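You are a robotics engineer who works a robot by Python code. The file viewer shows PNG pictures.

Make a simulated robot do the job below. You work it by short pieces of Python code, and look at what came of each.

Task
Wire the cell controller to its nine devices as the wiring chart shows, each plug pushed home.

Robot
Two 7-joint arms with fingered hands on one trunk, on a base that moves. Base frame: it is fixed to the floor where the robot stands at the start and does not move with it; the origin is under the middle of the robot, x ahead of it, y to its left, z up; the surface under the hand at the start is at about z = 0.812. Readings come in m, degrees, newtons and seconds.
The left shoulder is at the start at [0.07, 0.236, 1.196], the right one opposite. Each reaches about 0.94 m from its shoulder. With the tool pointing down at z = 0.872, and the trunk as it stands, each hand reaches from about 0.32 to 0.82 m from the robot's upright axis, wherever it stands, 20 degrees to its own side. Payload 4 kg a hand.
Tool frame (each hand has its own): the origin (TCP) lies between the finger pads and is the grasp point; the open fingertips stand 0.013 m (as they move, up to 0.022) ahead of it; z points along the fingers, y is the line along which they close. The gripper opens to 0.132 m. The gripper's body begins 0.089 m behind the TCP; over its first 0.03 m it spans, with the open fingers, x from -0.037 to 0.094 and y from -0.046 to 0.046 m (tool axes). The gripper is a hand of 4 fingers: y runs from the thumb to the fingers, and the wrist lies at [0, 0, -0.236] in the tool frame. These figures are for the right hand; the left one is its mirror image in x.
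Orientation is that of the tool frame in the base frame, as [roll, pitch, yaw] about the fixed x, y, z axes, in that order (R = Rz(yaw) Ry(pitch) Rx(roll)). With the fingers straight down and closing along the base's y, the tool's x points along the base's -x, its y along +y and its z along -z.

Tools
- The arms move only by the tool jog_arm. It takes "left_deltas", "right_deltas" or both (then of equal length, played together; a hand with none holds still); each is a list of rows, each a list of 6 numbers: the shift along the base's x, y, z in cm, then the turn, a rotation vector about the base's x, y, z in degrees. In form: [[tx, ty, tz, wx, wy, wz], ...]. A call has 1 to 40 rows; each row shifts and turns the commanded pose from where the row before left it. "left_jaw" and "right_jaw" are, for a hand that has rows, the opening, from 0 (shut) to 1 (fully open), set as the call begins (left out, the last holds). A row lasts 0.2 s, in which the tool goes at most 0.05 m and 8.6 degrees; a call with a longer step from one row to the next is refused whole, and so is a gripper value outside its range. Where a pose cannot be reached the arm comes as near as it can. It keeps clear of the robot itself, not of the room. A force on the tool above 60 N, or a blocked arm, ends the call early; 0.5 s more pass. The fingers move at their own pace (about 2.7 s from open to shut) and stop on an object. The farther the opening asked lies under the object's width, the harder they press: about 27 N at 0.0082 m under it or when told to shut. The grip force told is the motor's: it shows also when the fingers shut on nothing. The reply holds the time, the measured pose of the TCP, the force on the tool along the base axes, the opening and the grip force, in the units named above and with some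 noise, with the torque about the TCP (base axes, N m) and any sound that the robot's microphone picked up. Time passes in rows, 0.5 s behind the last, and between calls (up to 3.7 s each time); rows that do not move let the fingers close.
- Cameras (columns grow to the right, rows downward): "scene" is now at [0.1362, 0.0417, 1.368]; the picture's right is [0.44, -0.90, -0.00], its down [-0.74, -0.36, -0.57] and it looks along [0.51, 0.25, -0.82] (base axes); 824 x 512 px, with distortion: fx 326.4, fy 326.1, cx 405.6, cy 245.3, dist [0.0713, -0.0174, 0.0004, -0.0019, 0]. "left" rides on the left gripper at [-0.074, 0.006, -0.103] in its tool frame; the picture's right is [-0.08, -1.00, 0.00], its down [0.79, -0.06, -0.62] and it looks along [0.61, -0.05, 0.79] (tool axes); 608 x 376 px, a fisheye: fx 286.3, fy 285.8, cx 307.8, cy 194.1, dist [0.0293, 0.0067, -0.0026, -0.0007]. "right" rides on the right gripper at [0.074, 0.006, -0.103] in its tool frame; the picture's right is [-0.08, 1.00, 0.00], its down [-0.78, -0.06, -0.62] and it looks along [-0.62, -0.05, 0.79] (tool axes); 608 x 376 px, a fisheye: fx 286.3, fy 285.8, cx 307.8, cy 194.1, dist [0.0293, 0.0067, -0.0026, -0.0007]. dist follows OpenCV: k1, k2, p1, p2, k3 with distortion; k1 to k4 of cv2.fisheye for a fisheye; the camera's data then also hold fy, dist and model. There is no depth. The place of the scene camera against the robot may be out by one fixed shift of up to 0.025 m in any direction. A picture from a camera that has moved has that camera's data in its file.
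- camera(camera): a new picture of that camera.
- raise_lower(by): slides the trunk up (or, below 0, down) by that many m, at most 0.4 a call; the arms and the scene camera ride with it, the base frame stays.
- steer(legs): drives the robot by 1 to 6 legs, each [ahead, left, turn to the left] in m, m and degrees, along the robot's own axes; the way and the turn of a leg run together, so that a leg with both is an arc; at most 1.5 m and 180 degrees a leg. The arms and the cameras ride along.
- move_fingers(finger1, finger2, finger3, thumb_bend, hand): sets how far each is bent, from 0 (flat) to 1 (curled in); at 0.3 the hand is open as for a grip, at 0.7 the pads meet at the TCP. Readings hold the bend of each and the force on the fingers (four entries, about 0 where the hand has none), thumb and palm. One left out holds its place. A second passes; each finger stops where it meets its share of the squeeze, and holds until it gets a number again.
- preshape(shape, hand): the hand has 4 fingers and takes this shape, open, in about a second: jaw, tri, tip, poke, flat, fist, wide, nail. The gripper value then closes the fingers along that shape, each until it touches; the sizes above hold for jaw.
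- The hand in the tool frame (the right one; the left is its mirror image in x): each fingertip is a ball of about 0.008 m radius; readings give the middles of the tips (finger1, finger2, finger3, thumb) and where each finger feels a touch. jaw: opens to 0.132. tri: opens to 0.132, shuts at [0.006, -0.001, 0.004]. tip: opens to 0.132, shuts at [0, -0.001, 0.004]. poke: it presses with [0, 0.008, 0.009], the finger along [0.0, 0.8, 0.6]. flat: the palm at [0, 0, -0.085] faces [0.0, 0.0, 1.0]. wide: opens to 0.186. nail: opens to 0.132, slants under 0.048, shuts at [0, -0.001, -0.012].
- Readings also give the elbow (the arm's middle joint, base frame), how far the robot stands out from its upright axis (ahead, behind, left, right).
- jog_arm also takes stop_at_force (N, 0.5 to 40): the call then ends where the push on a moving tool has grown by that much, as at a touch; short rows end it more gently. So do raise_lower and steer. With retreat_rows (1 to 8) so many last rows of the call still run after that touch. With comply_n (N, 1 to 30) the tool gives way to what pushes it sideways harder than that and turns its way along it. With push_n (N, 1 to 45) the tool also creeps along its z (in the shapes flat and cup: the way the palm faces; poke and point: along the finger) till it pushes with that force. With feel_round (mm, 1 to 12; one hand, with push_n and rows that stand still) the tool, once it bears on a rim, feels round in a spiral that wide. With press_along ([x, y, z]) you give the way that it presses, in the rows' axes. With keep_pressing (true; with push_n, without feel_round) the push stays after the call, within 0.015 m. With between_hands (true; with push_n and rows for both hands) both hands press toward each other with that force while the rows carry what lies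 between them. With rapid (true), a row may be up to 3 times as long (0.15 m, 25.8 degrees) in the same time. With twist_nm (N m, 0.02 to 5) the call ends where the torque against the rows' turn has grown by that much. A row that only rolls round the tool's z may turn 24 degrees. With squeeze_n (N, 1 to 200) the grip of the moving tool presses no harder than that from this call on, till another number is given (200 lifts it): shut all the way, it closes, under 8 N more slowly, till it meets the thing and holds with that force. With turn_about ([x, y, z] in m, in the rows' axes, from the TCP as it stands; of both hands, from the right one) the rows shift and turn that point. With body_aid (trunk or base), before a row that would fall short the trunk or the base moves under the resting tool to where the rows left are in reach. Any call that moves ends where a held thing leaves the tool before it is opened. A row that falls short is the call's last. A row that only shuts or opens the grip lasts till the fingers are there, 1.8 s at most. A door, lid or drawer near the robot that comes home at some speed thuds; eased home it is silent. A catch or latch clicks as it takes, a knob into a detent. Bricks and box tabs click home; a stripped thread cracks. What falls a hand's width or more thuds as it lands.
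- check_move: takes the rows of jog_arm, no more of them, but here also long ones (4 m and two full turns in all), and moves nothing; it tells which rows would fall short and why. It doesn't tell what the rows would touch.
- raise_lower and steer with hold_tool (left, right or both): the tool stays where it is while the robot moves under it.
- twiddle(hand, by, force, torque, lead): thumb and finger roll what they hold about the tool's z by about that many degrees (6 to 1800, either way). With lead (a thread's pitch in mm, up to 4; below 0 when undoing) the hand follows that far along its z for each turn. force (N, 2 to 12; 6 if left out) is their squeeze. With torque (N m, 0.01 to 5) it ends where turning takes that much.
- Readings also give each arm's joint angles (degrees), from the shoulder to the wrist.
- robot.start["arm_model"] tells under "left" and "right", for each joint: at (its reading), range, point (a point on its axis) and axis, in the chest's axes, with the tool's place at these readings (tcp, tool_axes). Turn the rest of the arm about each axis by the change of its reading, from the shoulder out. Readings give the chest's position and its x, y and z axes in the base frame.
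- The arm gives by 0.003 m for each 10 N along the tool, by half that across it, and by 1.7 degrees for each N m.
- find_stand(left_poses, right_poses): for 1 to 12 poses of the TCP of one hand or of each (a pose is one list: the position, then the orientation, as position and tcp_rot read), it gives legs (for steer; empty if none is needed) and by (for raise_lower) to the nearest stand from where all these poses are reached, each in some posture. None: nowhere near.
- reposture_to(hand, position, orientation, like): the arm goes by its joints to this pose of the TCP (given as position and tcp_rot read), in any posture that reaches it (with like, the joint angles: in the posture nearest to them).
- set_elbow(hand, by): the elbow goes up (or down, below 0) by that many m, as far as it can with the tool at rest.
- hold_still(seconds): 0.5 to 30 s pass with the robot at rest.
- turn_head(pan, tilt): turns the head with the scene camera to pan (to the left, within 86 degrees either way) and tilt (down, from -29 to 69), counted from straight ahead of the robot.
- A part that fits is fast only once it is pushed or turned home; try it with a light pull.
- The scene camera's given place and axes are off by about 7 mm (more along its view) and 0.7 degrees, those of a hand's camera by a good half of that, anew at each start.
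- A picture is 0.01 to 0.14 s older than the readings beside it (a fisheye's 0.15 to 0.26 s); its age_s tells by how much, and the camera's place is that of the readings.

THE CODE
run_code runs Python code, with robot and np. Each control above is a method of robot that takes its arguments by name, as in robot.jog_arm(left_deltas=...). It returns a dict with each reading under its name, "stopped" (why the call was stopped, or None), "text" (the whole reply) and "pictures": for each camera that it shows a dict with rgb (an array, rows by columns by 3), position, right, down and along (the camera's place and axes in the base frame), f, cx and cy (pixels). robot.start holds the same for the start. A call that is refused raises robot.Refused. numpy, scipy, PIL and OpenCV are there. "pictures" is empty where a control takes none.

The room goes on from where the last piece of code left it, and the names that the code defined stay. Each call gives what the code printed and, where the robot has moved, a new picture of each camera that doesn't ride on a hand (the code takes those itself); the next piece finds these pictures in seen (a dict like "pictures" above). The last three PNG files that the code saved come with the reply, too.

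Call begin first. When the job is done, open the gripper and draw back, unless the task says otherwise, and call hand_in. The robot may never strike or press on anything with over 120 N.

Request:
begin()

```text
The code runs in /workdir/runs/start0.
t: 0.0
left_position: [0.4037, 0.5069, 1.157]
left_tcp_rot: [-179.9, -0.1, 180.0]
left_ft_force: [-0.9, 0.4, 0.4]
left_ft_torque: [-0.02, 0.03, 0.01]
left_gripper_width: 0.1317
left_grip_force: 0.0
left_shape: jaw
left_bend: [0.3, 0.3, 0.3, 0.3]
left_finger forces: [0.0, 0.0, 0.1, 0.0, 0.0, 0.1]
left_fingertips: [[-0.0226, 0.0741, 0.0053], [0.0, 0.0733, 0.0053], [0.0234, 0.0734, 0.005], [0.0, -0.0766, 0.0041]]
left_joint angles: [136.8, -7.2, 94.6, 98.8, 83.7, 45.9, -92.4]
left_elbow: [0.3087, 0.2241, 1.4437]
right_position: [0.4793, 0.0794, 1.1243]
right_tcp_rot: [-179.9, -0.1, -180.0]
right_ft_force: [-0.3, -0.1, 0.2]
right_ft_torque: [0.01, 0.01, -0.03]
right_gripper_width: 0.1318
right_grip_force: 0.0
right_shape: jaw
right_bend: [0.3, 0.3, 0.3, 0.3]
right_finger forces: [0.0, 0.0, 0.0, 0.0, 0.0, 0.0]
right_fingertips: [[0.0231, 0.0746, 0.0054], [0.0007, 0.0733, 0.0051], [-0.0231, 0.0744, 0.005], [-0.0001, -0.0744, 0.0035]]
right_joint angles: [131.7, -3.9, -102.9, 78.9, -83.7, 43.7, 80.4]
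right_elbow: [0.3298, -0.1832, 1.4224]
trunk travel left (down, up): [-0.675, 0.265]
robot x, y, heading: [-0.0008, -0.0029, -0.3]
stands out: [0.528, 0.288, 0.591, 0.295]
chest position: [0.0041, 0.0021, 1.1961]
chest axes: [[1.0, 0.0, -0.0033], [0.0, 1.0, -0.0014], [0.0033, 0.0014, 1.0]]
head pan, tilt: [26.0, 55.2]
at 0 s; pictures: scene
```

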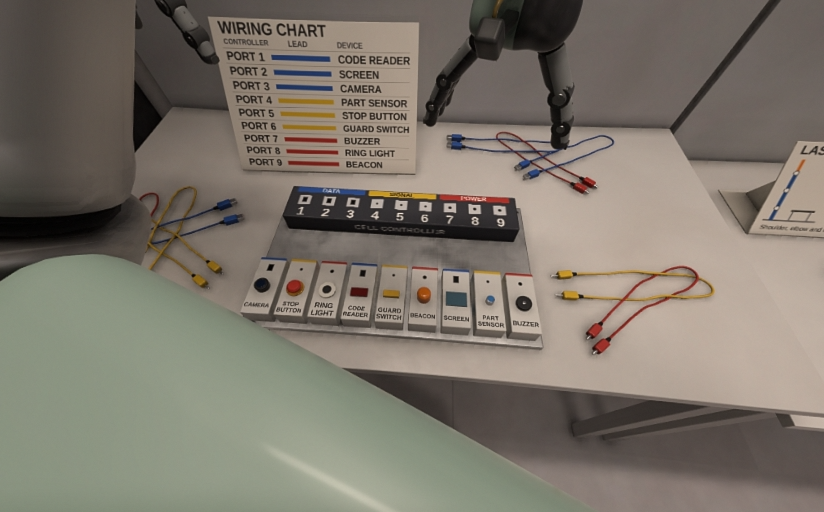

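```python
import time
print(robot.start.keys())
for k,v in robot.start.items():
    if k not in ('pictures','text'): print(k, v)
p=robot.start['pictures']['scene']
print({k:v for k,v in p.items() if k!='rgb'})
from PIL import Image
def save(p,name,scale=1,crop=None):
    im=Image.fromarray(p['rgb'] if isinstance(p,dict) else p)
    if crop: im=im.crop(crop)
    if scale!=1: im=im.resize((int(im.width*scale),int(im.height*scale)),Image.LANCZOS)
    im.save(name)
for c in ['left','right']:
    r=robot.camera(camera=c)
    print(r['text'])
    pp=r['pictures'][c]
    print({k:v for k,v in pp.items() if k!='rgb'})
    save(pp,c+'.png',2)
save(p,'s.png',2)
print(dir(robot))
```

```text
dict_keys(['stopped', 'text', 't', 'left_position', 'left_tcp_rot', 'left_ft_force', 'left_ft_torque', 'left_gripper_width', 'left_grip_force', 'left_shape', 'left_bend', 'left_finger forces', 'left_fingertips', 'left_joint angles', 'left_elbow', 'right_position', 'right_tcp_rot', 'right_ft_force', 'right_ft_torque', 'right_gripper_width', 'right_grip_force', 'right_shape', 'right_bend', 'right_finger forces', 'right_fingertips', 'right_joint angles', 'right_elbow', 'trunk travel left (down, up)', 'robot x, y, heading', 'stands out', 'chest position', 'chest axes', 'head pan, tilt', 'pictures', 'arm_model'])
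stopped None
t 0.0
left_position [0.4037, 0.5069, 1.157]
left_tcp_rot [-179.9, -0.1, 180.0]
left_ft_force [-0.9, 0.4, 0.4]
left_ft_torque [-0.02, 0.03, 0.01]
left_gripper_width 0.1317
left_grip_force 0.0
left_shape jaw
left_bend [0.3, 0.3, 0.3, 0.3]
left_finger forces [0.0, 0.0, 0.1, 0.0, 0.0, 0.1]
left_fingertips [[-0.0226, 0.0741, 0.0053], [0.0, 0.0733, 0.0053], [0.0234, 0.0734, 0.005], [0.0, -0.0766, 0.0041]]
left_joint angles [136.8, -7.2, 94.6, 98.8, 83.7, 45.9, -92.4]
left_elbow [0.3087, 0.2241, 1.4437]
right_position [0.4793, 0.0794, 1.1243]
right_tcp_rot [-179.9, -0.1, -180.0]
right_ft_force [-0.3, -0.1, 0.2]
right_ft_torque [0.01, 0.01, -0.03]
right_gripper_width 0.1318
right_grip_force 0.0
right_shape jaw
right_bend [0.3, 0.3, 0.3, 0.3]
right_finger forces [0.0, 0.0, 0.0, 0.0, 0.0, 0.0]
right_fingertips [[0.0231, 0.0746, 0.0054], [0.0007, 0.0733, 0.0051], [-0.0231, 0.0744, 0.005], [-0.0001, -0.0744, 0.0035]]
right_joint angles [131.7, -3.9, -102.9, 78.9, -83.7, 43.7, 80.4]
right_elbow [0.3298, -0.1832, 1.4224]
trunk travel left (down, up) [-0.675, 0.265]
robot x, y, heading [-0.0008, -0.0029, -0.3]
stands out [0.528, 0.288, 0.591, 0.295]
chest position [0.0041, 0.0021, 1.1961]
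chest axes [[1.0, 0.0, -0.0033], [0.0, 1.0, -0.0014], [0.0033, 0.0014, 1.0]]
head pan, tilt [26.0, 55.2]
arm_model {'left': {'at': [136.81, -7.17, 94.64, 98.83, 83.69, 45.95, -92.36], 'range': [[-66.0, 170.0], [-23.0, 147.0], [-147.0, 147.0], [2.0, 144.0], [-84.0, 84.0], [-115.0, 115.0], [-172.0, 172.0]], 'point': [[0.066, 0.1605, 0.0007], [0.066, 0.2338, 0.0008], [0.1365, 0.2207, 0.0764], [0.3056, 0.2211, 0.254], [0.338, 0.5011, 0.2558], [0.3947, 0.5036, 0.2016], [0.395, 0.5036, 0.1466]], 'axis': [[0.0, -1.0, -0.0014], [-0.7314, -0.001, 0.682], [-0.6766, 0.1259, -0.7255], [-0.7221, 0.0792, 0.6872], [-0.6907, -0.0274, -0.7226], [-0.0412, 0.9992, 0.0014], [-0.0055, -0.0017, 1.0]], 'slides': [False, False, False, False, False, False, False], 'tcp': [0.396, 0.504, -0.0348], 'tool_axes': [[-1.0, 0.0, -0.0055], [0.0, 1.0, 0.0017], [0.0055, 0.0017, -1.0]]}, 'right': {'at': [131.74, -3.91, -102.85, 78.92, -83.68, 43.67, 80.45], 'range': [[-66.0, 170.0], [-23.0, 147.0], [-147.0, 147.0], [2.0, 144.0], [-84.0, 84.0], [-115.0, 115.0], [-172.0, 172.0]], 'point': [[0.066, -0.164, 0.0003], [0.066, -0.2372, 0.0002], [0.1434, -0.2302, 0.0696], [0.3269, -0.1833, 0.2252], [0.4165, 0.084, 0.2256], [0.4702, 0.0751, 0.1691], [0.4705, 0.0752, 0.1141]], 'axis': [[0.0, -1.0, -0.0014], [0.6682, 0.0011, -0.7439], [0.7422, 0.0672, 0.6668], [-0.6628, 0.2209, 0.7155], [0.7093, -0.121, 0.6944], [0.1656, 0.9862, 0.0027], [0.0058, 0.0018, -1.0]], 'slides': [False, False, False, False, False, False, False], 'tcp': [0.4716, 0.0755, -0.0672], 'tool_axes': [[-1.0, -0.0003, -0.0058], [-0.0003, 1.0, 0.0018], [0.0058, 0.0018, -1.0]]}}
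{'position': array([0.1362, 0.0417, 1.368 ]), 'right': array([ 4.376e-01, -8.992e-01, -2.000e-04]), 'down': array([-0.7404, -0.3602, -0.5675]), 'along': array([ 0.5103,  0.2485, -0.8233]), 'f': 326.4, 'cx': 405.6, 'cy': 245.3, 'fy': 326.1, 'dist': array([ 0.0713, -0.0174,  0.0004, -0.0019,  0.    ]), 'model': 'radial', 'age_s': 0.088}
taken
{'position': array([0.4784, 0.5121, 1.2607]), 'right': array([ 0.0778, -0.997 ,  0.001 ]), 'down': array([-0.7842, -0.0606,  0.6176]), 'along': array([-0.6157, -0.0488, -0.7865]), 'f': 286.3, 'cx': 307.8, 'cy': 194.1, 'fy': 285.8, 'dist': array([ 0.0293,  0.0067, -0.0026, -0.0007]), 'model': 'fisheye', 'age_s': 0.218}
taken
{'position': array([0.4053, 0.0841, 1.2271]), 'right': array([ 0.0772,  0.997 , -0.0012]), 'down': array([ 0.7851, -0.0599,  0.6164]), 'along': array([ 0.6145, -0.0485, -0.7874]), 'f': 286.3, 'cx': 307.8, 'cy': 194.1, 'fy': 285.8, 'dist': array([ 0.0293,  0.0067, -0.0026, -0.0007]), 'model': 'fisheye', 'age_s': 0.19}
['Refused', '__class__', '__delattr__', '__dict__', '__dir__', '__doc__', '__eq__', '__firstlineno__', '__format__', '__ge__', '__getattr__', '__getattribute__', '__getstate__', '__gt__', '__hash__', '__init__', '__init_subclass__', '__le__', '__lt__', '__module__', '__ne__', '__new__', '__reduce__', '__reduce_ex__', '__repr__', '__setattr__', '__sizeof__', '__static_attributes__', '__str__', '__subclasshook__', '__weakref__', '_answer', '_n', 'start']
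at 0 s; pictures: left.png, right.png, s.png
```

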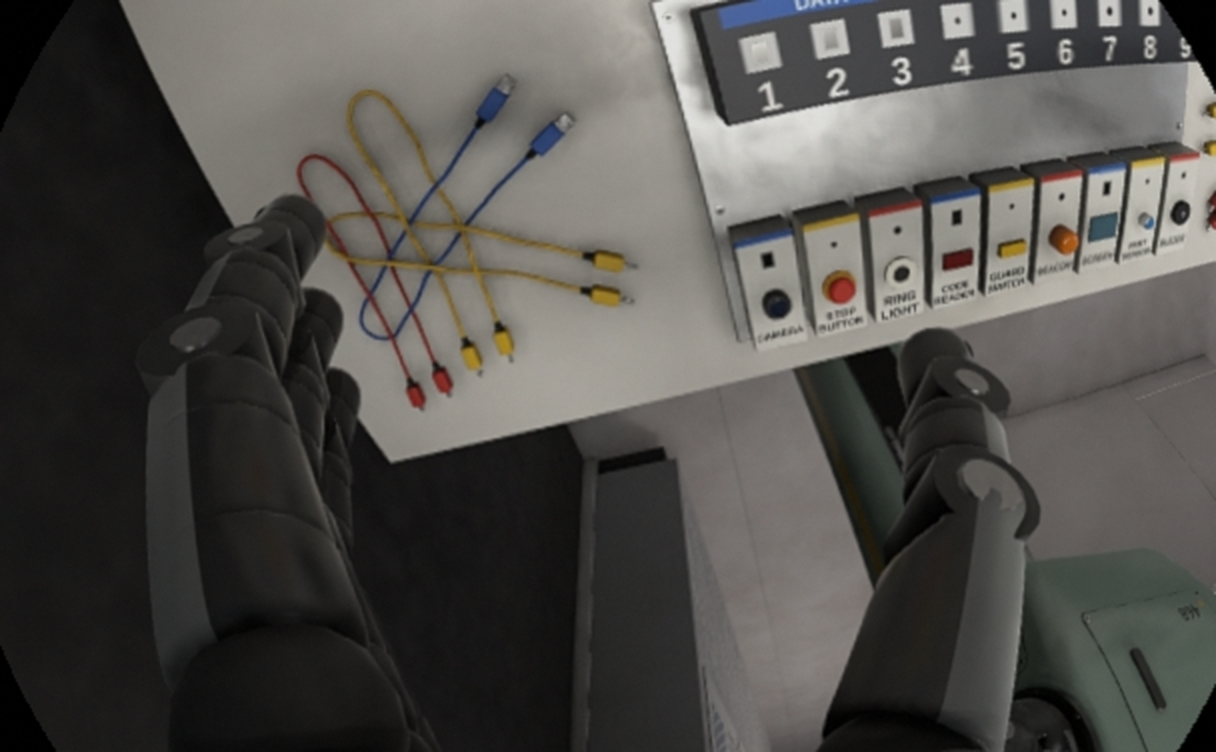

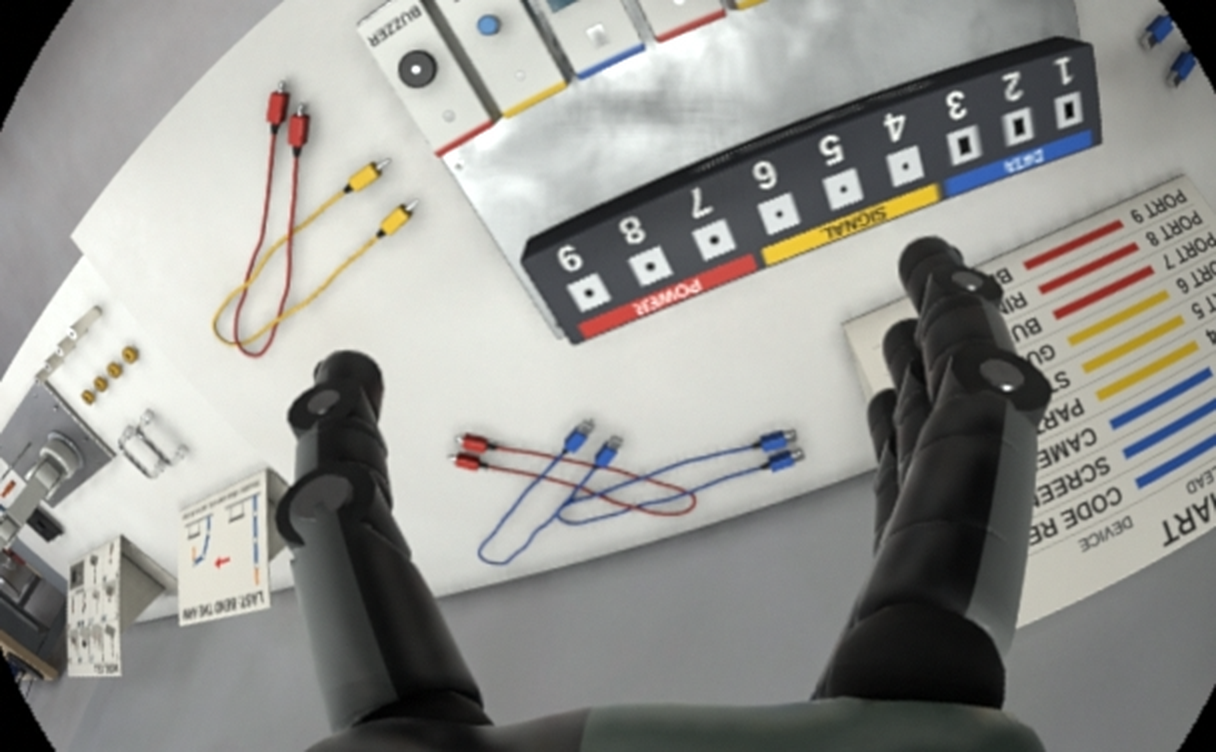

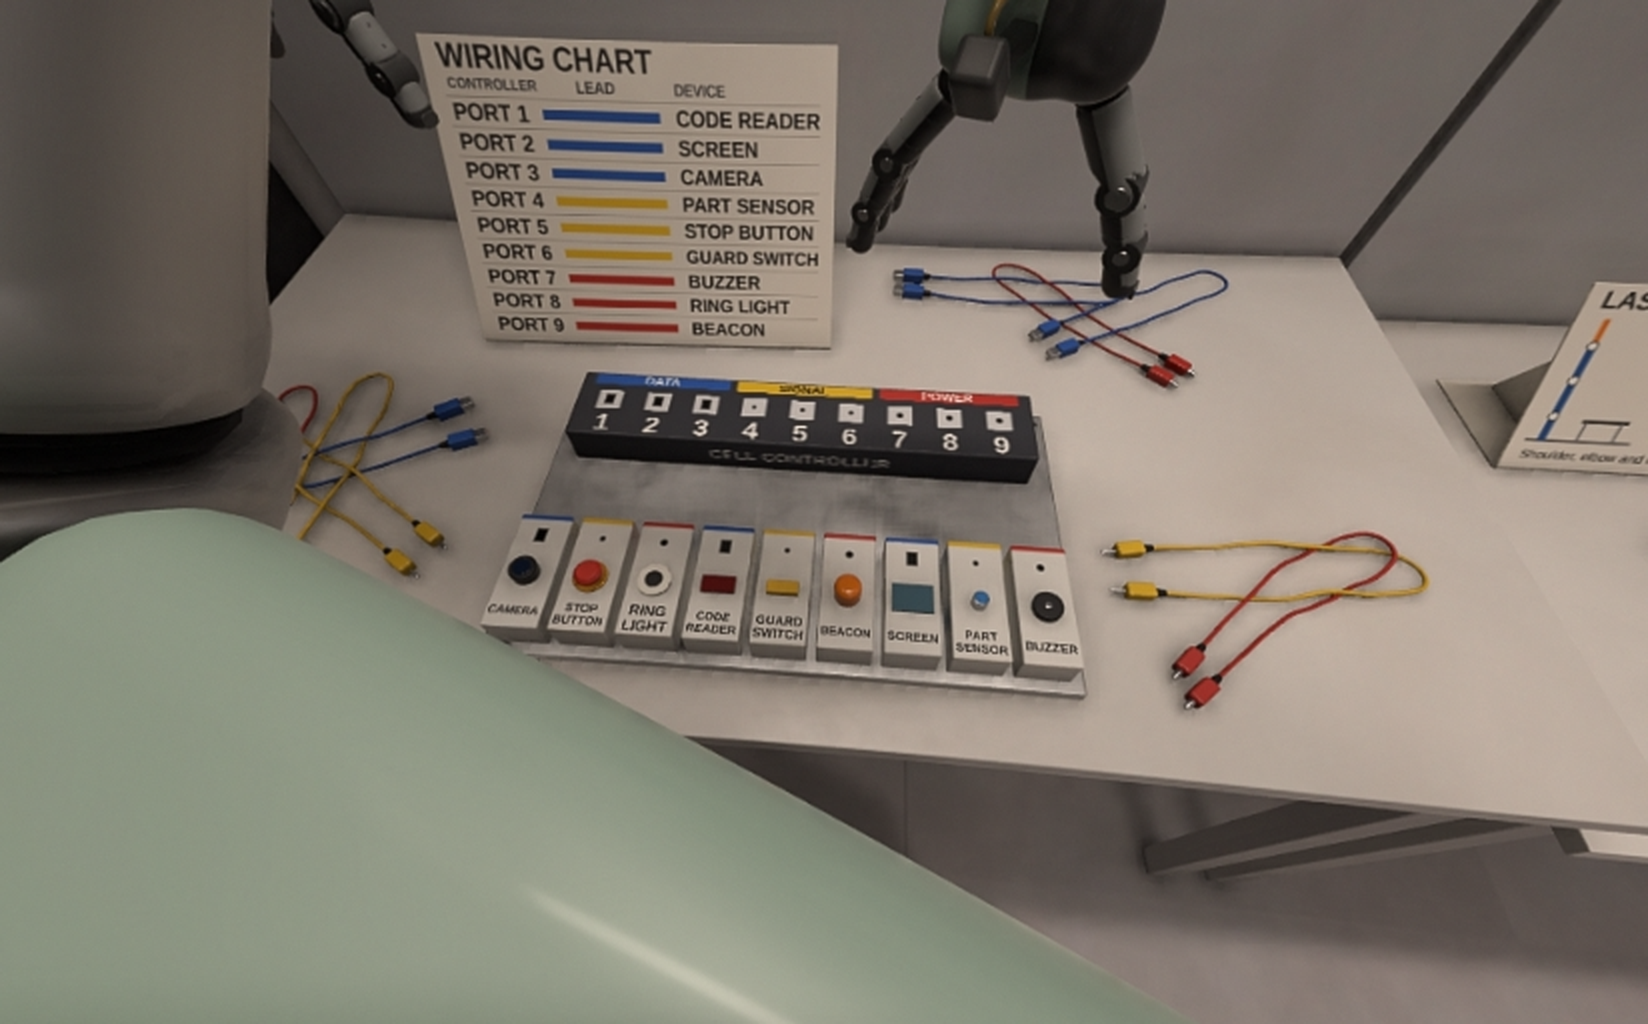

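```python
lib = r'''
import numpy as np, cv2, pickle, time
from PIL import Image, ImageDraw
from scipy.spatial.transform import Rotation as Rot
np.set_printoptions(precision=4, suppress=True, linewidth=160)
def save(p,name,scale=1,crop=None):
    im=Image.fromarray(p['rgb'] if isinstance(p,dict) else p)
    if crop: im=im.crop(tuple(int(c) for c in crop))
    if scale!=1: im=im.resize((int(im.width*scale),int(im.height*scale)),Image.LANCZOS)
    im.save(name)
def camR(p): 
    R=np.array([p['right'],p['down'],p['along']]).T
    u,s,vt=np.linalg.svd(R); return u@vt
def Kof(p): return np.array([[p['f'],0,p['cx']],[0,p['fy'],p['cy']],[0,0,1.]])
def proj_cam(p,Xc):
    Xc=np.atleast_2d(Xc).astype(float)
    d=p['dist']
    if p['model']=='fisheye':
        r=np.hypot(Xc[:,0],Xc[:,1])+1e-12; th=np.arctan2(r,Xc[:,2])
        td=th*(1+d[0]*th**2+d[1]*th**4+d[2]*th**6+d[3]*th**8)
        return np.stack([p['f']*td*Xc[:,0]/r+p['cx'],p['fy']*td*Xc[:,1]/r+p['cy']],1)
    x=Xc[:,0]/Xc[:,2]; y=Xc[:,1]/Xc[:,2]; r2=x*x+y*y
    k=1+d[0]*r2+d[1]*r2**2+d[4]*r2**3
    xd=x*k+2*d[2]*x*y+d[3]*(r2+2*x*x); yd=y*k+d[2]*(r2+2*y*y)+2*d[3]*x*y
    return np.stack([p['f']*xd+p['cx'],p['fy']*yd+p['cy']],1)
def proj(p,X):
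    X=np.atleast_2d(X)
    return proj_cam(p,(X-p['position'])@camR(p))
def ray_cam(p,uv):
    uv=np.atleast_2d(uv).astype(float); d=p['dist']
    if p['model']=='fisheye':
        x=(uv[:,0]-p['cx'])/p['f']; y=(uv[:,1]-p['cy'])/p['fy']; td=np.hypot(x,y)+1e-12; th=td.copy()
        for i in range(20): th=td/(1+d[0]*th**2+d[1]*th**4+d[2]*th**6+d[3]*th**8)
        return np.stack([np.sin(th)*x/td,np.sin(th)*y/td,np.cos(th)],1)
    n=cv2.undistortPoints(uv.reshape(-1,1,2),Kof(p),np.array(d)).reshape(-1,2)
    v=np.c_[n,np.ones(len(n))]; return v/np.linalg.norm(v,axis=1)[:,None]
def ray(p,uv): return ray_cam(p,uv)@camR(p).T
def onz(p,uv,z):
    r=ray(p,uv); t=(z-p['position'][2])/r[:,2]
    return p['position']+r*t[:,None]
def tri(obs):
    A=np.zeros((3,3)); b=np.zeros(3)
    for p,uv in obs:
        r=ray(p,uv)[0]; M=np.eye(3)-np.outer(r,r); A+=M; b+=M@p['position']
    X=np.linalg.solve(A,b)
    return X,[np.round(proj(p,X)[0]-np.array(uv),1) for p,uv in obs]
def ortho(p,c,z,w,h,res=0.0005,ang=0):
    """top view: picture up = direction ang (deg from base x); returns image and pix->world function"""
    a=np.radians(ang); up=np.array([np.cos(a),np.sin(a),0]); rt=np.array([np.sin(a),-np.cos(a),0])
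    W=int(w/res); H=int(h/res)
    c=np.array([c[0],c[1],z])
    u,v=np.meshgrid(np.arange(W),np.arange(H))
    X=c+(u.ravel()[:,None]-W/2)*res*rt-(v.ravel()[:,None]-H/2)*res*up
    uv=proj(p,X).astype(np.float32)
    im=cv2.remap(p['rgb'],uv[:,0].reshape(H,W),uv[:,1].reshape(H,W),cv2.INTER_CUBIC)
    return im,(lambda u,v: c+(u-W/2)*res*rt-(v-H/2)*res*up)
'''
open('lib.py','w').write(lib); exec(lib)
S0=robot.start['pictures']['scene']
L0=robot.camera(camera='left')['pictures']['left']; R0=robot.camera(camera='right')['pictures']['right']
print('port1',tri([(S0,(305,199)),(L0,(381,26)),(R0,(534,55))]))
print('port5',tri([(S0,(401,205)),(L0,(507,7.5)),(R0,(421.5,94))]))
print('port9',tri([(S0,(499,210.5)),(R0,(294.5,146))]))
print('buzzer',tri([(S0,(520,284)),(L0,(591.5,87.5)),(R0,(224.5,58))]))
print('camera',tri([(S0,(270.5,267.5)),(L0,(384,130))]))
print('table corners',onz(S0,[(172,107),(670,129),(350,369),(800,411)],0.812))
print('chart',onz(S0,[(243,170),(415,174)],0.812))
im,f=ortho(S0,(0.5,0.2),0.812,1.3,0.9,0.001,0)
save(im,'o.png')
```

```text
port1 (array([0.4573, 0.4156, 0.8682]), [array([4.2, 2.7]), array([-1. , -0.2]), array([5.6, 0.7])])
port5 (array([0.5279, 0.2345, 0.8708]), [array([3.7, 1.9]), array([-0.7,  0.8]), array([5.8, 1.3])])
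port9 (array([0.5813, 0.0566, 0.8946]), [array([ 2.5, -0.2]), array([ 3.1, -1.6])])
buzzer (array([ 0.4625, -0.0221,  0.8658]), [array([ 2.3, -0. ]), array([-0.3,  0.5]), array([ 2.7, -0.5])])
camera (array([0.3021, 0.3828, 0.8681]), [array([ 1.8, -0.5]), array([-1.4,  1.4])])
table corners [[ 0.617   0.9932  0.812 ]
 [ 1.1146 -0.25    0.812 ]
 [ 0.2218  0.1837  0.812 ]
 [ 0.4691 -0.4393  0.812 ]]
chart [[0.5079 0.6565 0.812 ]
 [0.68   0.281  0.812 ]]
at 0 s; pictures: o.png
```

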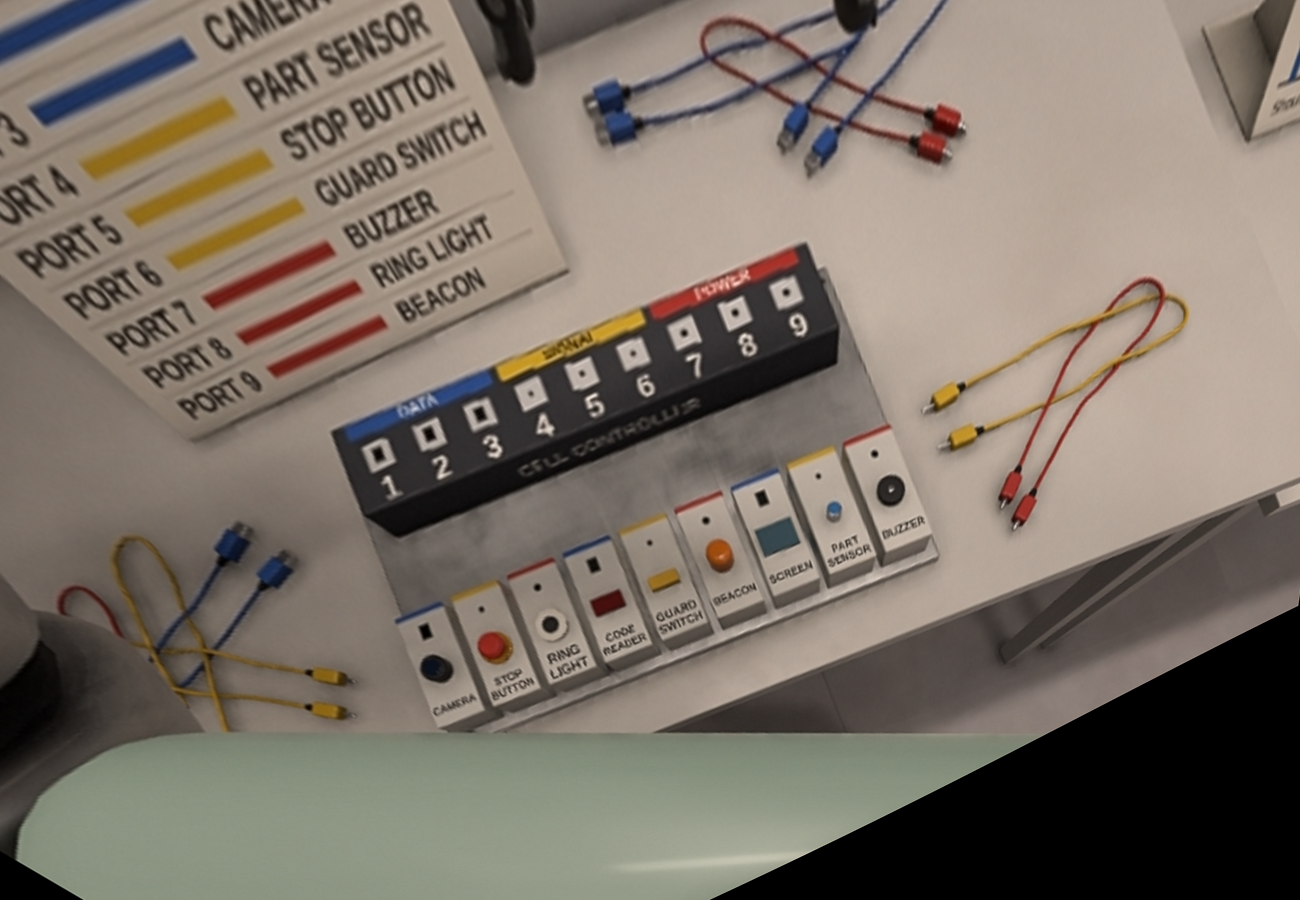

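```python
lib2 = r'''
ST={'last':None}
def upd(r):
    if 'left_position' in r: ST['last']=r
    return r
def Rrpy(rpy): return Rot.from_euler('xyz',rpy,degrees=True).as_matrix()
def rpyR(R): return Rot.from_matrix(R).as_euler('xyz',degrees=True)
def pose(h,r=None):
    r=r or ST['last']; return np.array(r[h+'_position']),Rrpy(r[h+'_tcp_rot'])
def rv(v): return Rot.from_rotvec(np.radians(v)).as_matrix()
def rvof(R): return np.degrees(Rot.from_matrix(R).as_rotvec())
def unit(v): v=np.array(v,float); return v/np.linalg.norm(v)
def brief(h,r=None):
    r=r or ST['last']
    print(h,'t',r['t'],'p',r[h+'_position'],'rot',r[h+'_tcp_rot'],'F',r[h+'_ft_force'],'w',r[h+'_gripper_width'],'g',r[h+'_grip_force'],'q',np.round(r[h+'_joint angles']).astype(int).tolist(),'stop:',r['stopped'])
def still(s=0.5): return upd(robot.hold_still(seconds=s))
def cam(c):
    return robot.camera(camera=c)['pictures'][c]
AM=robot.start['arm_model']
def fk(h,q,full=False):
    m=AM[h]; R=np.eye(3); t=np.zeros(3); pts=[]; axs=[]
    for i in range(7):
        a=np.array(m['axis'][i]); a=a/np.linalg.norm(a); c=np.array(m['point'][i])
        pts.append(R@c+t); axs.append(R@a)
        Ri=Rot.from_rotvec(a*np.radians(q[i]-m['at'][i])).as_matrix()
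        t=t+R@(c-Ri@c); R=R@Ri
    P=R@np.array(m['tcp'])+t; RT=R@np.array(m['tool_axes']).T
    return (P,RT,np.array(pts),np.array(axs)) if full else (P,RT)
def chest(r=None):
    r=r or ST['last']; return np.array(r['chest position']),np.array(r['chest axes']).T
'''
open('lib2.py','w').write(lib2); exec(lib2)
r=still(0.5); print(r['text'])
for sh in ['tip','tri','nail']:
    r=upd(robot.preshape(shape=sh,hand='right'))
    print(sh,r['right_bend'],r['right_fingertips'],r['right_gripper_width'])
    for j in [0.3,0.12,0.0]:
        r=upd(robot.jog_arm(right_deltas=[[0]*6]*12,right_jaw=j))
        print('  ',j,r['right_bend'],r['right_fingertips'],r['right_gripper_width'],r['right_grip_force'],list(r['pictures'].keys()))
        if j==0.12: globals()['pic_'+sh]=(cam('right'),cam('scene'))
print(r['text'])
im=np.vstack([np.hstack([globals()['pic_'+sh][0]['rgb'],cv2.resize(globals()['pic_'+sh][1]['rgb'][0:188,380:684],(608,376))]) for sh in ['tip','tri','nail']])
save(im,'a.png')
```

```text
t: 0.5
left_position: [0.4042, 0.5067, 1.1569]
left_tcp_rot: [-179.9, -0.1, 180.0]
left_ft_force: [0.6, -0.5, 0.0]
left_mean force: [-0.09, -0.22, 0.28]
left_ft_torque: [-0.01, 0.01, 0.01]
left_gripper_width: 0.1317
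left_grip_force: 0.1
left_shape: jaw
left_bend: [0.3, 0.3, 0.3, 0.3]
left_finger forces: [0.1, 0.0, 0.0, 0.1, 0.0, 0.0]
left_fingertips: [[-0.0226, 0.0741, 0.0053], [0.0, 0.0733, 0.0053], [0.0234, 0.0734, 0.005], [0.0, -0.0766, 0.0041]]
left_joint angles: [136.8, -7.2, 94.7, 98.9, 83.8, 46.0, -92.3]
left_elbow: [0.3087, 0.2241, 1.4437]
right_position: [0.4794, 0.0779, 1.125]
right_tcp_rot: [-179.9, -0.1, -180.0]
right_ft_force: [0.8, 0.4, 1.0]
right_mean force: [0.29, -0.37, 0.08]
right_ft_torque: [0.0, 0.02, -0.01]
right_gripper_width: 0.1318
right_grip_force: 0.1
right_shape: jaw
right_bend: [0.3, 0.3, 0.3, 0.3]
right_finger forces: [0.1, 0.0, 0.0, 0.0, 0.1, 0.0]
right_fingertips: [[0.0231, 0.0746, 0.0054], [0.0007, 0.0733, 0.0051], [-0.0231, 0.0744, 0.005], [-0.0001, -0.0744, 0.0035]]
right_joint angles: [131.8, -3.9, -102.9, 78.9, -83.8, 43.8, 80.3]
right_elbow: [0.3337, -0.1819, 1.4208]
trunk travel left (down, up): [-0.675, 0.265]
robot x, y, heading: [-0.0008, -0.0029, -0.3]
stands out: [0.529, 0.288, 0.59, 0.295]
chest position: [0.0041, 0.0021, 1.1961]
chest axes: [[1.0, 0.0, -0.0033], [0.0, 1.0, -0.0014], [0.0033, 0.0014, 1.0]]
head pan, tilt: [25.9, 55.2]
tip [0.04, 0.3, 0.04, 0.26] [[0.0228, 0.1002, -0.0095], [0.0007, 0.0733, 0.0051], [-0.0226, 0.0989, -0.0102], [-0.0001, -0.0757, 0.0044]] 0.1319
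   0.3 [0.0, 0.58, 0.0, 0.58] [[0.0232, 0.1032, -0.0134], [-0.0005, 0.0272, 0.0056], [-0.0236, 0.1038, -0.0133], [0.001, -0.0299, 0.0047]] 0.0394 0.1 []
   0.12 [0.0, 0.65, 0.0, 0.65] [[0.0225, 0.1032, -0.013], [0.0005, 0.0158, 0.0051], [-0.0231, 0.1034, -0.0122], [0.0007, -0.0177, 0.0024]] 0.016 0.0 []
   0.0 [0.26, 0.72, 0.26, 0.71] [[0.0225, 0.0778, 0.0041], [0.0006, 0.0029, 0.005], [-0.0242, 0.0778, 0.0046], [-0.0002, -0.0068, 0.002]] 0.0001 26.7 []
tri [0.29, 0.33, 0.05, 0.3] [[0.0239, 0.0748, 0.0046], [-0.0003, 0.0679, 0.0079], [-0.0236, 0.099, -0.0089], [-0.0002, -0.0714, 0.0072]] 0.132
   0.3 [0.58, 0.58, 0.02, 0.57] [[0.0235, 0.0285, 0.0047], [-0.0003, 0.0285, 0.0049], [-0.0232, 0.1006, -0.0102], [-0.0001, -0.0301, 0.0032]] 0.0415 0.0 []
   0.12 [0.65, 0.65, 0.01, 0.65] [[0.0234, 0.0156, 0.0051], [-0.0001, 0.0159, 0.005], [-0.0234, 0.1032, -0.0125], [0.0002, -0.0174, 0.003]] 0.0159 0.0 []
   0.0 [0.79, 0.7, 0.23, 0.71] [[0.0223, -0.0108, -0.0033], [0.0, 0.0078, 0.0068], [-0.0227, 0.0815, 0.0015], [0.0, -0.0029, 0.001]] 0.0 27.1 []
nail [0.11, 0.32, 0.02, 0.33] [[0.023, 0.0931, -0.0047], [0.0001, 0.0695, 0.0069], [-0.0237, 0.1015, -0.0116], [-0.0003, -0.0684, 0.0068]] 0.1318
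   0.3 [0.01, 0.62, 0.01, 0.44] [[0.0223, 0.1026, -0.0132], [0.0, 0.0279, -0.0107], [-0.0235, 0.1026, -0.0119], [-0.0001, -0.0292, -0.0121]] 0.0391 0.1 []
   0.12 [0.01, 0.71, 0.02, 0.55] [[0.0233, 0.103, -0.0127], [0.0008, 0.015, -0.0107], [-0.0237, 0.1011, -0.0112], [-0.0005, -0.0176, -0.0115]] 0.0149 0.0 []
   0.0 [0.27, 0.77, 0.27, 0.89] [[0.0232, 0.0775, 0.0037], [-0.0002, 0.0037, -0.0116], [-0.0224, 0.077, 0.0041], [0.0003, -0.0075, -0.0145]] 0.0003 26.6 []
t: 38.1
left_position: [0.4042, 0.5067, 1.157]
left_tcp_rot: [-179.9, -0.1, 180.0]
left_ft_force: [0.3, 0.1, 0.0]
left_mean force: [-0.17, 0.0, -0.04]
left_ft_torque: [0.02, 0.03, -0.02]
left_gripper_width: 0.1317
left_grip_force: 0.1
left_shape: jaw
left_bend: [0.3, 0.3, 0.3, 0.3]
left_finger forces: [0.0, 0.0, 0.1, 0.0, 0.1, 0.0]
left_fingertips: [[-0.0226, 0.0741, 0.0053], [0.0, 0.0733, 0.0053], [0.0234, 0.0734, 0.005], [0.0, -0.0766, 0.0041]]
left_joint angles: [136.8, -7.2, 94.7, 98.8, 83.7, 46.0, -92.3]
left_elbow: [0.3087, 0.2241, 1.4437]
right_position: [0.4782, 0.078, 1.1256]
right_tcp_rot: [-179.9, -0.1, -180.0]
right_ft_force: [-0.2, 0.5, 0.5]
right_mean force: [0.13, -0.25, -0.04]
right_ft_torque: [-0.02, 0.0, 0.02]
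right_gripper_width: 0.0003
right_grip_force: 26.6
right_shape: nail
right_bend: [0.27, 0.77, 0.27, 0.89]
right_finger forces: [0.1, 0.0, 0.1, 0.0, 0.0, 0.1]
right_fingertips: [[0.0232, 0.0775, 0.0037], [-0.0002, 0.0037, -0.0116], [-0.0224, 0.077, 0.0041], [0.0003, -0.0075, -0.0145]]
right_joint angles: [131.9, -3.7, -102.7, 79.2, -83.8, 43.8, 80.5]
right_elbow: [0.3325, -0.1798, 1.421]
right joints allow a turn about the tool's z of: [90.0, -300.0]
trunk travel left (down, up): [-0.675, 0.265]
robot x, y, heading: [-0.0008, -0.0029, -0.3]
stands out: [0.527, 0.288, 0.59, 0.295]
chest position: [0.0041, 0.0021, 1.1961]
chest axes: [[1.0, 0.0, -0.0033], [0.0, 1.0, -0.0014], [0.0033, 0.0014, 1.0]]
head pan, tilt: [25.9, 55.2]
at 38 s; pictures: scene, a.png
```

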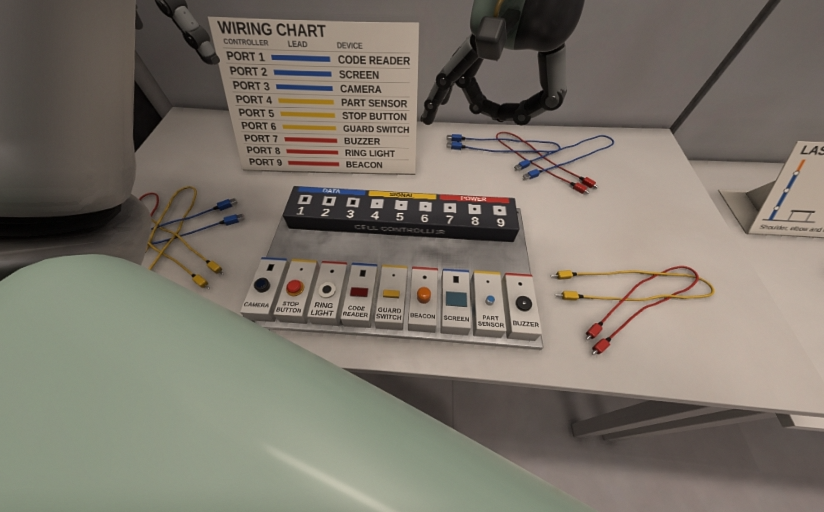

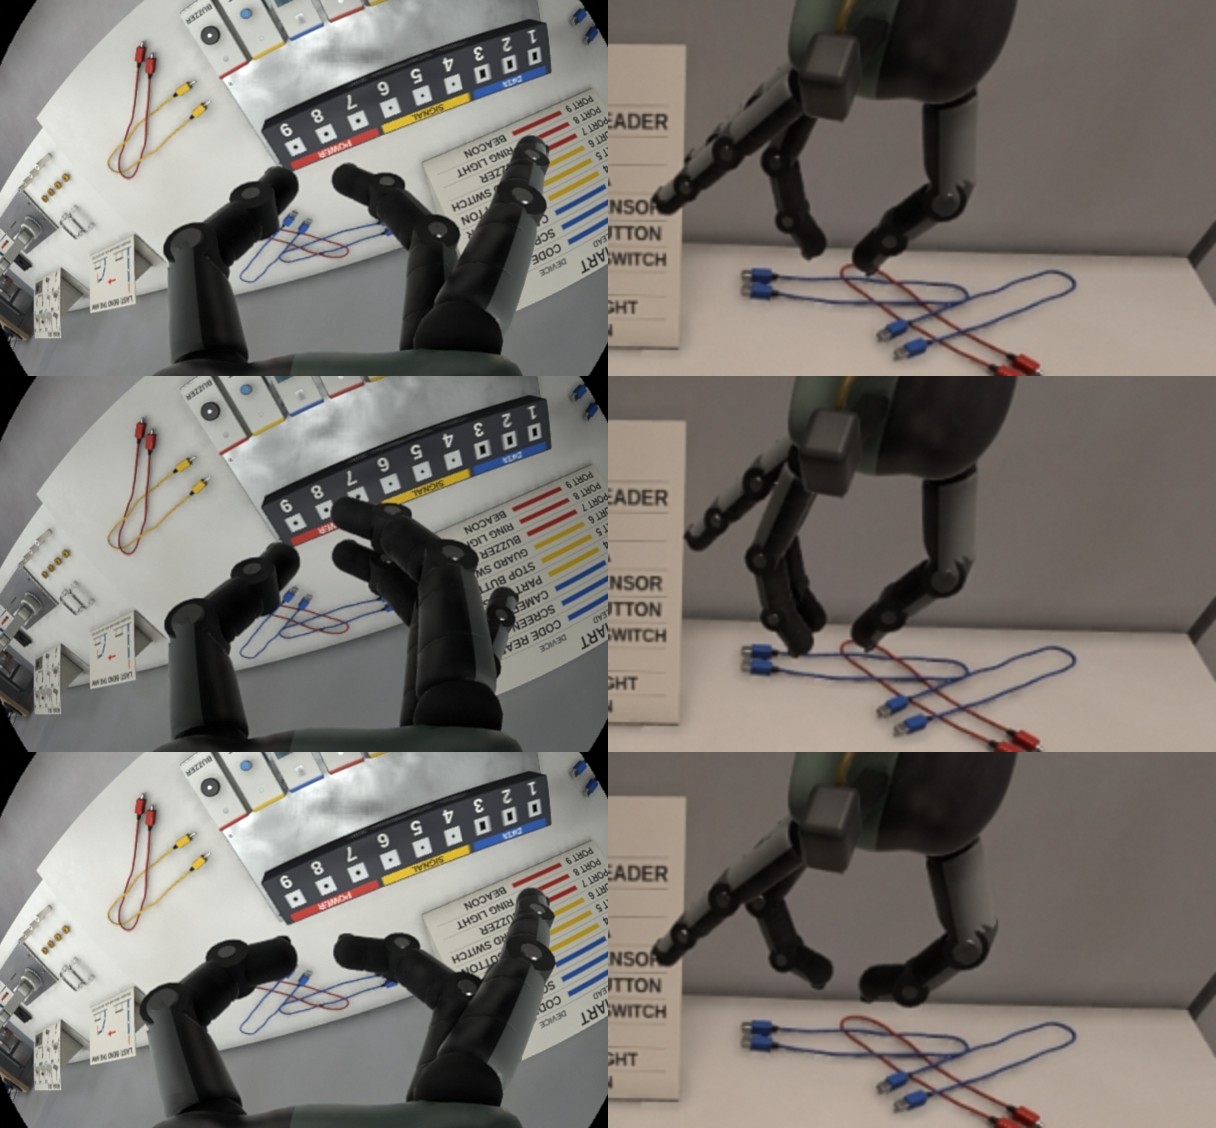

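```python
r=upd(robot.preshape(shape='tip',hand='right'))
r=upd(robot.raise_lower(by=0.12)); brief('left'); brief('right'); print(r['chest position'])
ims=[]
for pan,tilt in [(-60,69),(0,69),(80,69),(-45,30)]:
    upd(robot.turn_head(pan=pan,tilt=tilt)); ims.append(cam('scene'))
upd(robot.turn_head(pan=21,tilt=58))
save(np.vstack([np.hstack([ims[0]['rgb'],ims[1]['rgb']]),np.hstack([ims[2]['rgb'],ims[3]['rgb']])]),'a.png')
```

```text
left t 41.0 p [0.4045, 0.5071, 1.2757] rot [-179.9, -0.2, 180.0] F [-0.3, -0.7, -0.1] w 0.1317 g 0.1 q [137, -7, 95, 99, 84, 46, -92] stop: None
right t 41.0 p [0.4775, 0.0779, 1.2444] rot [-179.9, -0.2, -180.0] F [0.1, -0.4, -0.3] w 0.1309 g 0.0 q [132, -4, -103, 79, -84, 44, 81] stop: None
[0.005, 0.0015, 1.3154]
at 51 s; pictures: scene, a.png
```

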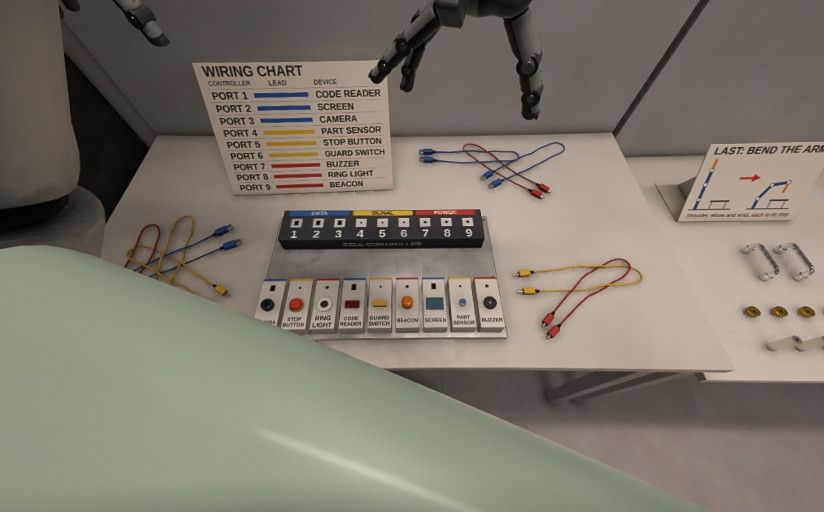

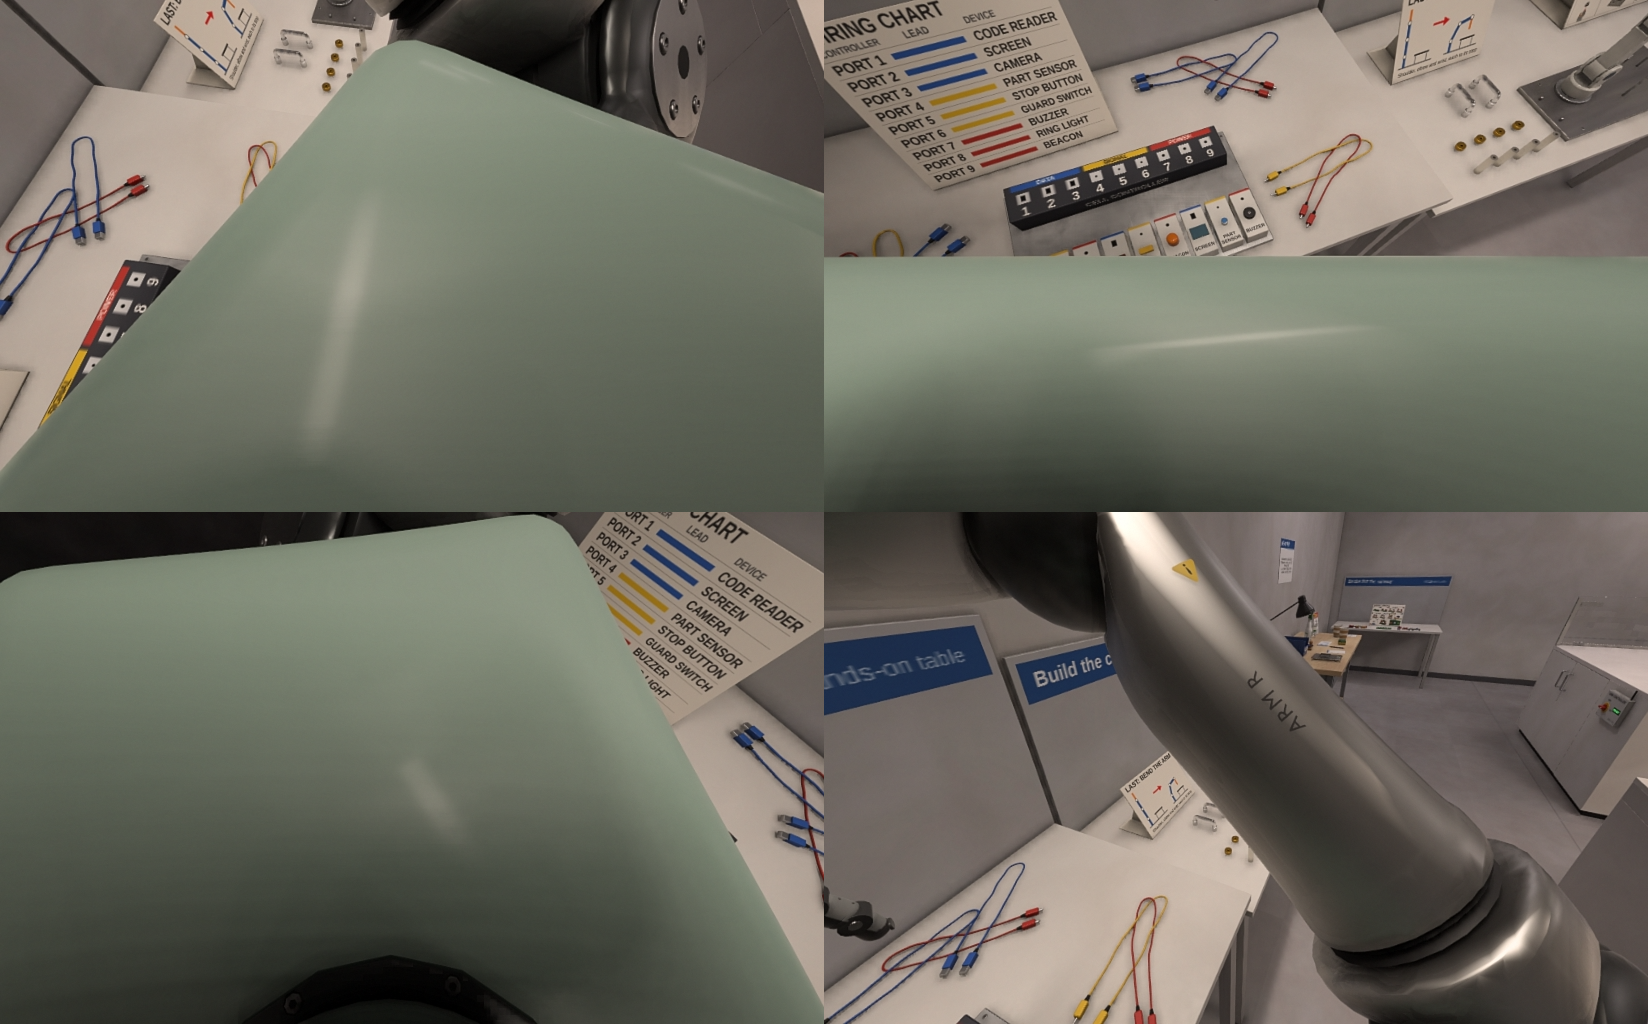

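```python
upd(robot.turn_head(pan=80,tilt=25)); a=cam('scene')
upd(robot.turn_head(pan=21,tilt=58))
L1=cam('left')
im,f=ortho(L0,(0.1,0.3),0.0,1.6,1.0,0.002,0)
b=cv2.resize(L1['rgb'],(824,512))
im=cv2.resize(im,(824,512))
save(np.vstack([np.hstack([a['rgb'],b]),np.hstack([im,im*0])]),'a.png',0.8)
```

```text
at 54 s; pictures: scene, a.png
```

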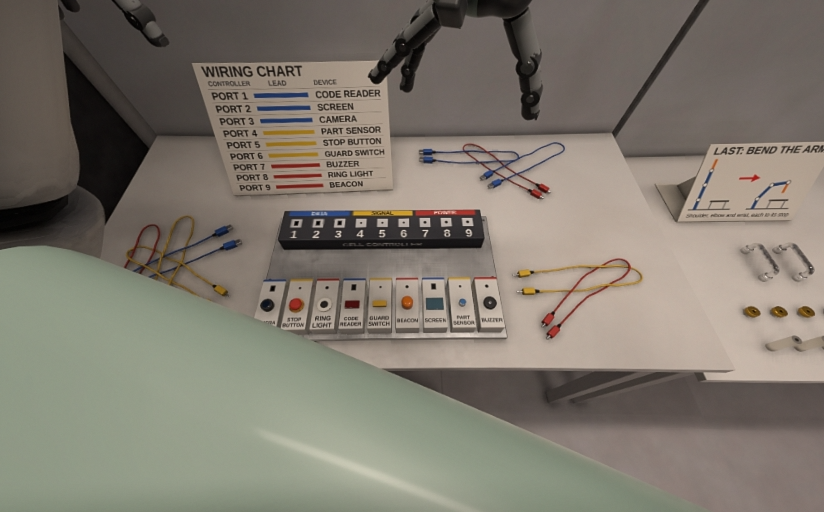

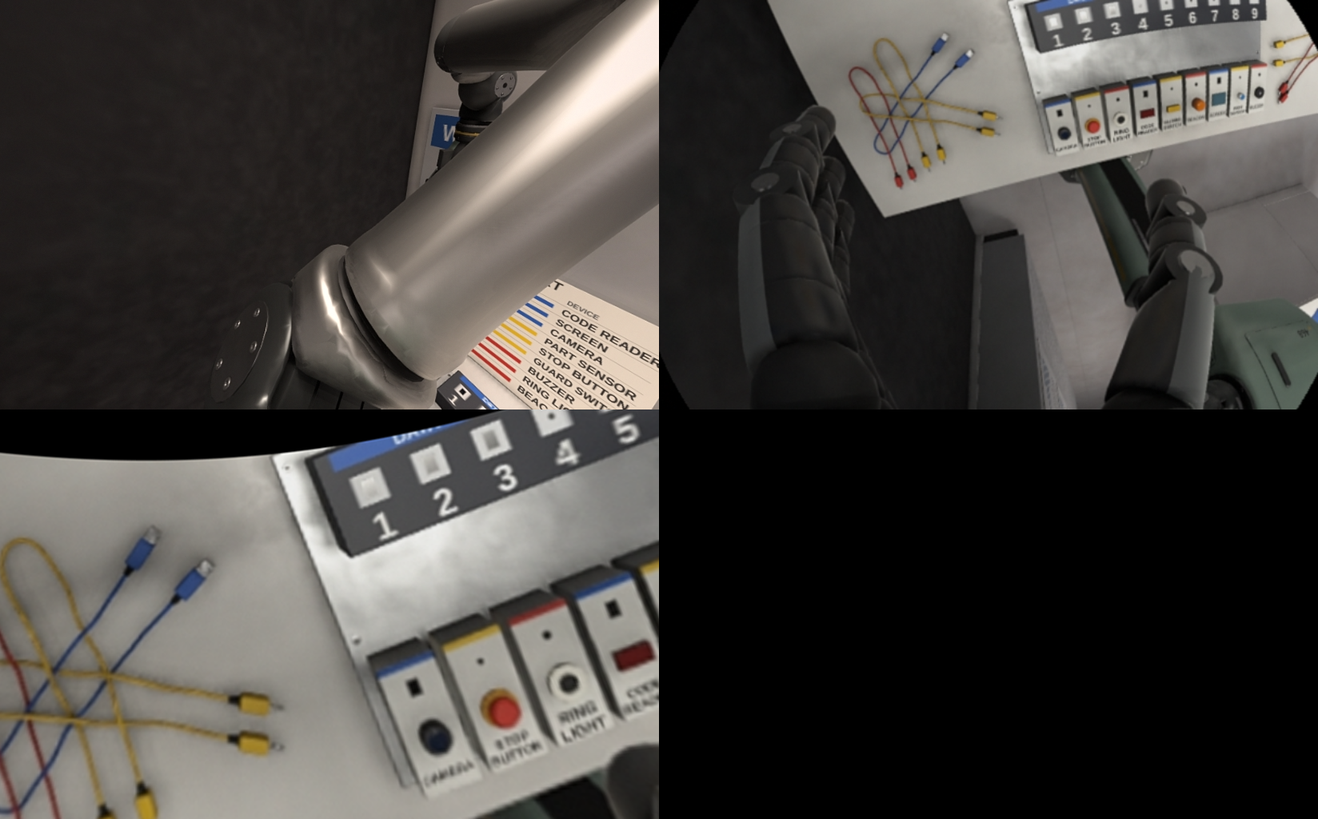

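```python
TA=21.7
RT=rv([0,0,TA])
def toT(X): return np.atleast_2d(X)@RT
def frT(X): return np.array(X,float)@RT.T
print('floor/wall',toT(onz(L0,np.array([(570,425),(583,458)])/2,0)))
print('cab top',[toT(onz(L0,np.array([(680,461),(597,476),(700,740)])/2,z)) for z in (0.0,0.4,0.8)])
print('table corner',toT(onz(L0,np.array([(392,462),(122,0),(800,368)])/2,0.812)))
print('wall corner in scene',toT(ray(a,[(432/0.8,10/0.8),(407/0.8,195/0.8)])),toT(a['position']))
S1=seen['scene']
print('table back',toT(onz(S1,[(158,136),(611,133),(733,371),(400,367)],0.812)))
save(L1,'a.png',2)
```

```text
floor/wall [[-0.4044  0.761   0.    ]
 [-0.5464  0.7701  0.    ]]
cab top [array([[-0.6503,  0.4843,  0.    ],
       [-0.6372,  0.7545,  0.    ],
       [-3.536 ,  0.9626,  0.    ]]), array([[-0.2429,  0.4254,  0.4   ],
       [-0.2339,  0.61  ,  0.4   ],
       [-2.213 ,  0.752 ,  0.4   ]]), array([[ 0.1646,  0.3666,  0.8   ],
       [ 0.1694,  0.4654,  0.8   ],
       [-0.8899,  0.5414,  0.8   ]])]
table corner [[0.2697 0.6867 0.812 ]
 [0.8329 0.684  0.812 ]
 [0.267  0.219  0.812 ]]
wall corner in scene [[ 0.7575  0.634   0.1556]
 [ 0.7086  0.5804 -0.4013]] [[0.1162 0.0857 1.5456]]
table back [[ 0.9414  0.6903  0.812 ]
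 [ 0.9434 -0.643   0.812 ]
 [ 0.2708 -0.6371  0.812 ]
 [ 0.2767 -0.0106  0.812 ]]
at 54 s; pictures: a.png
```

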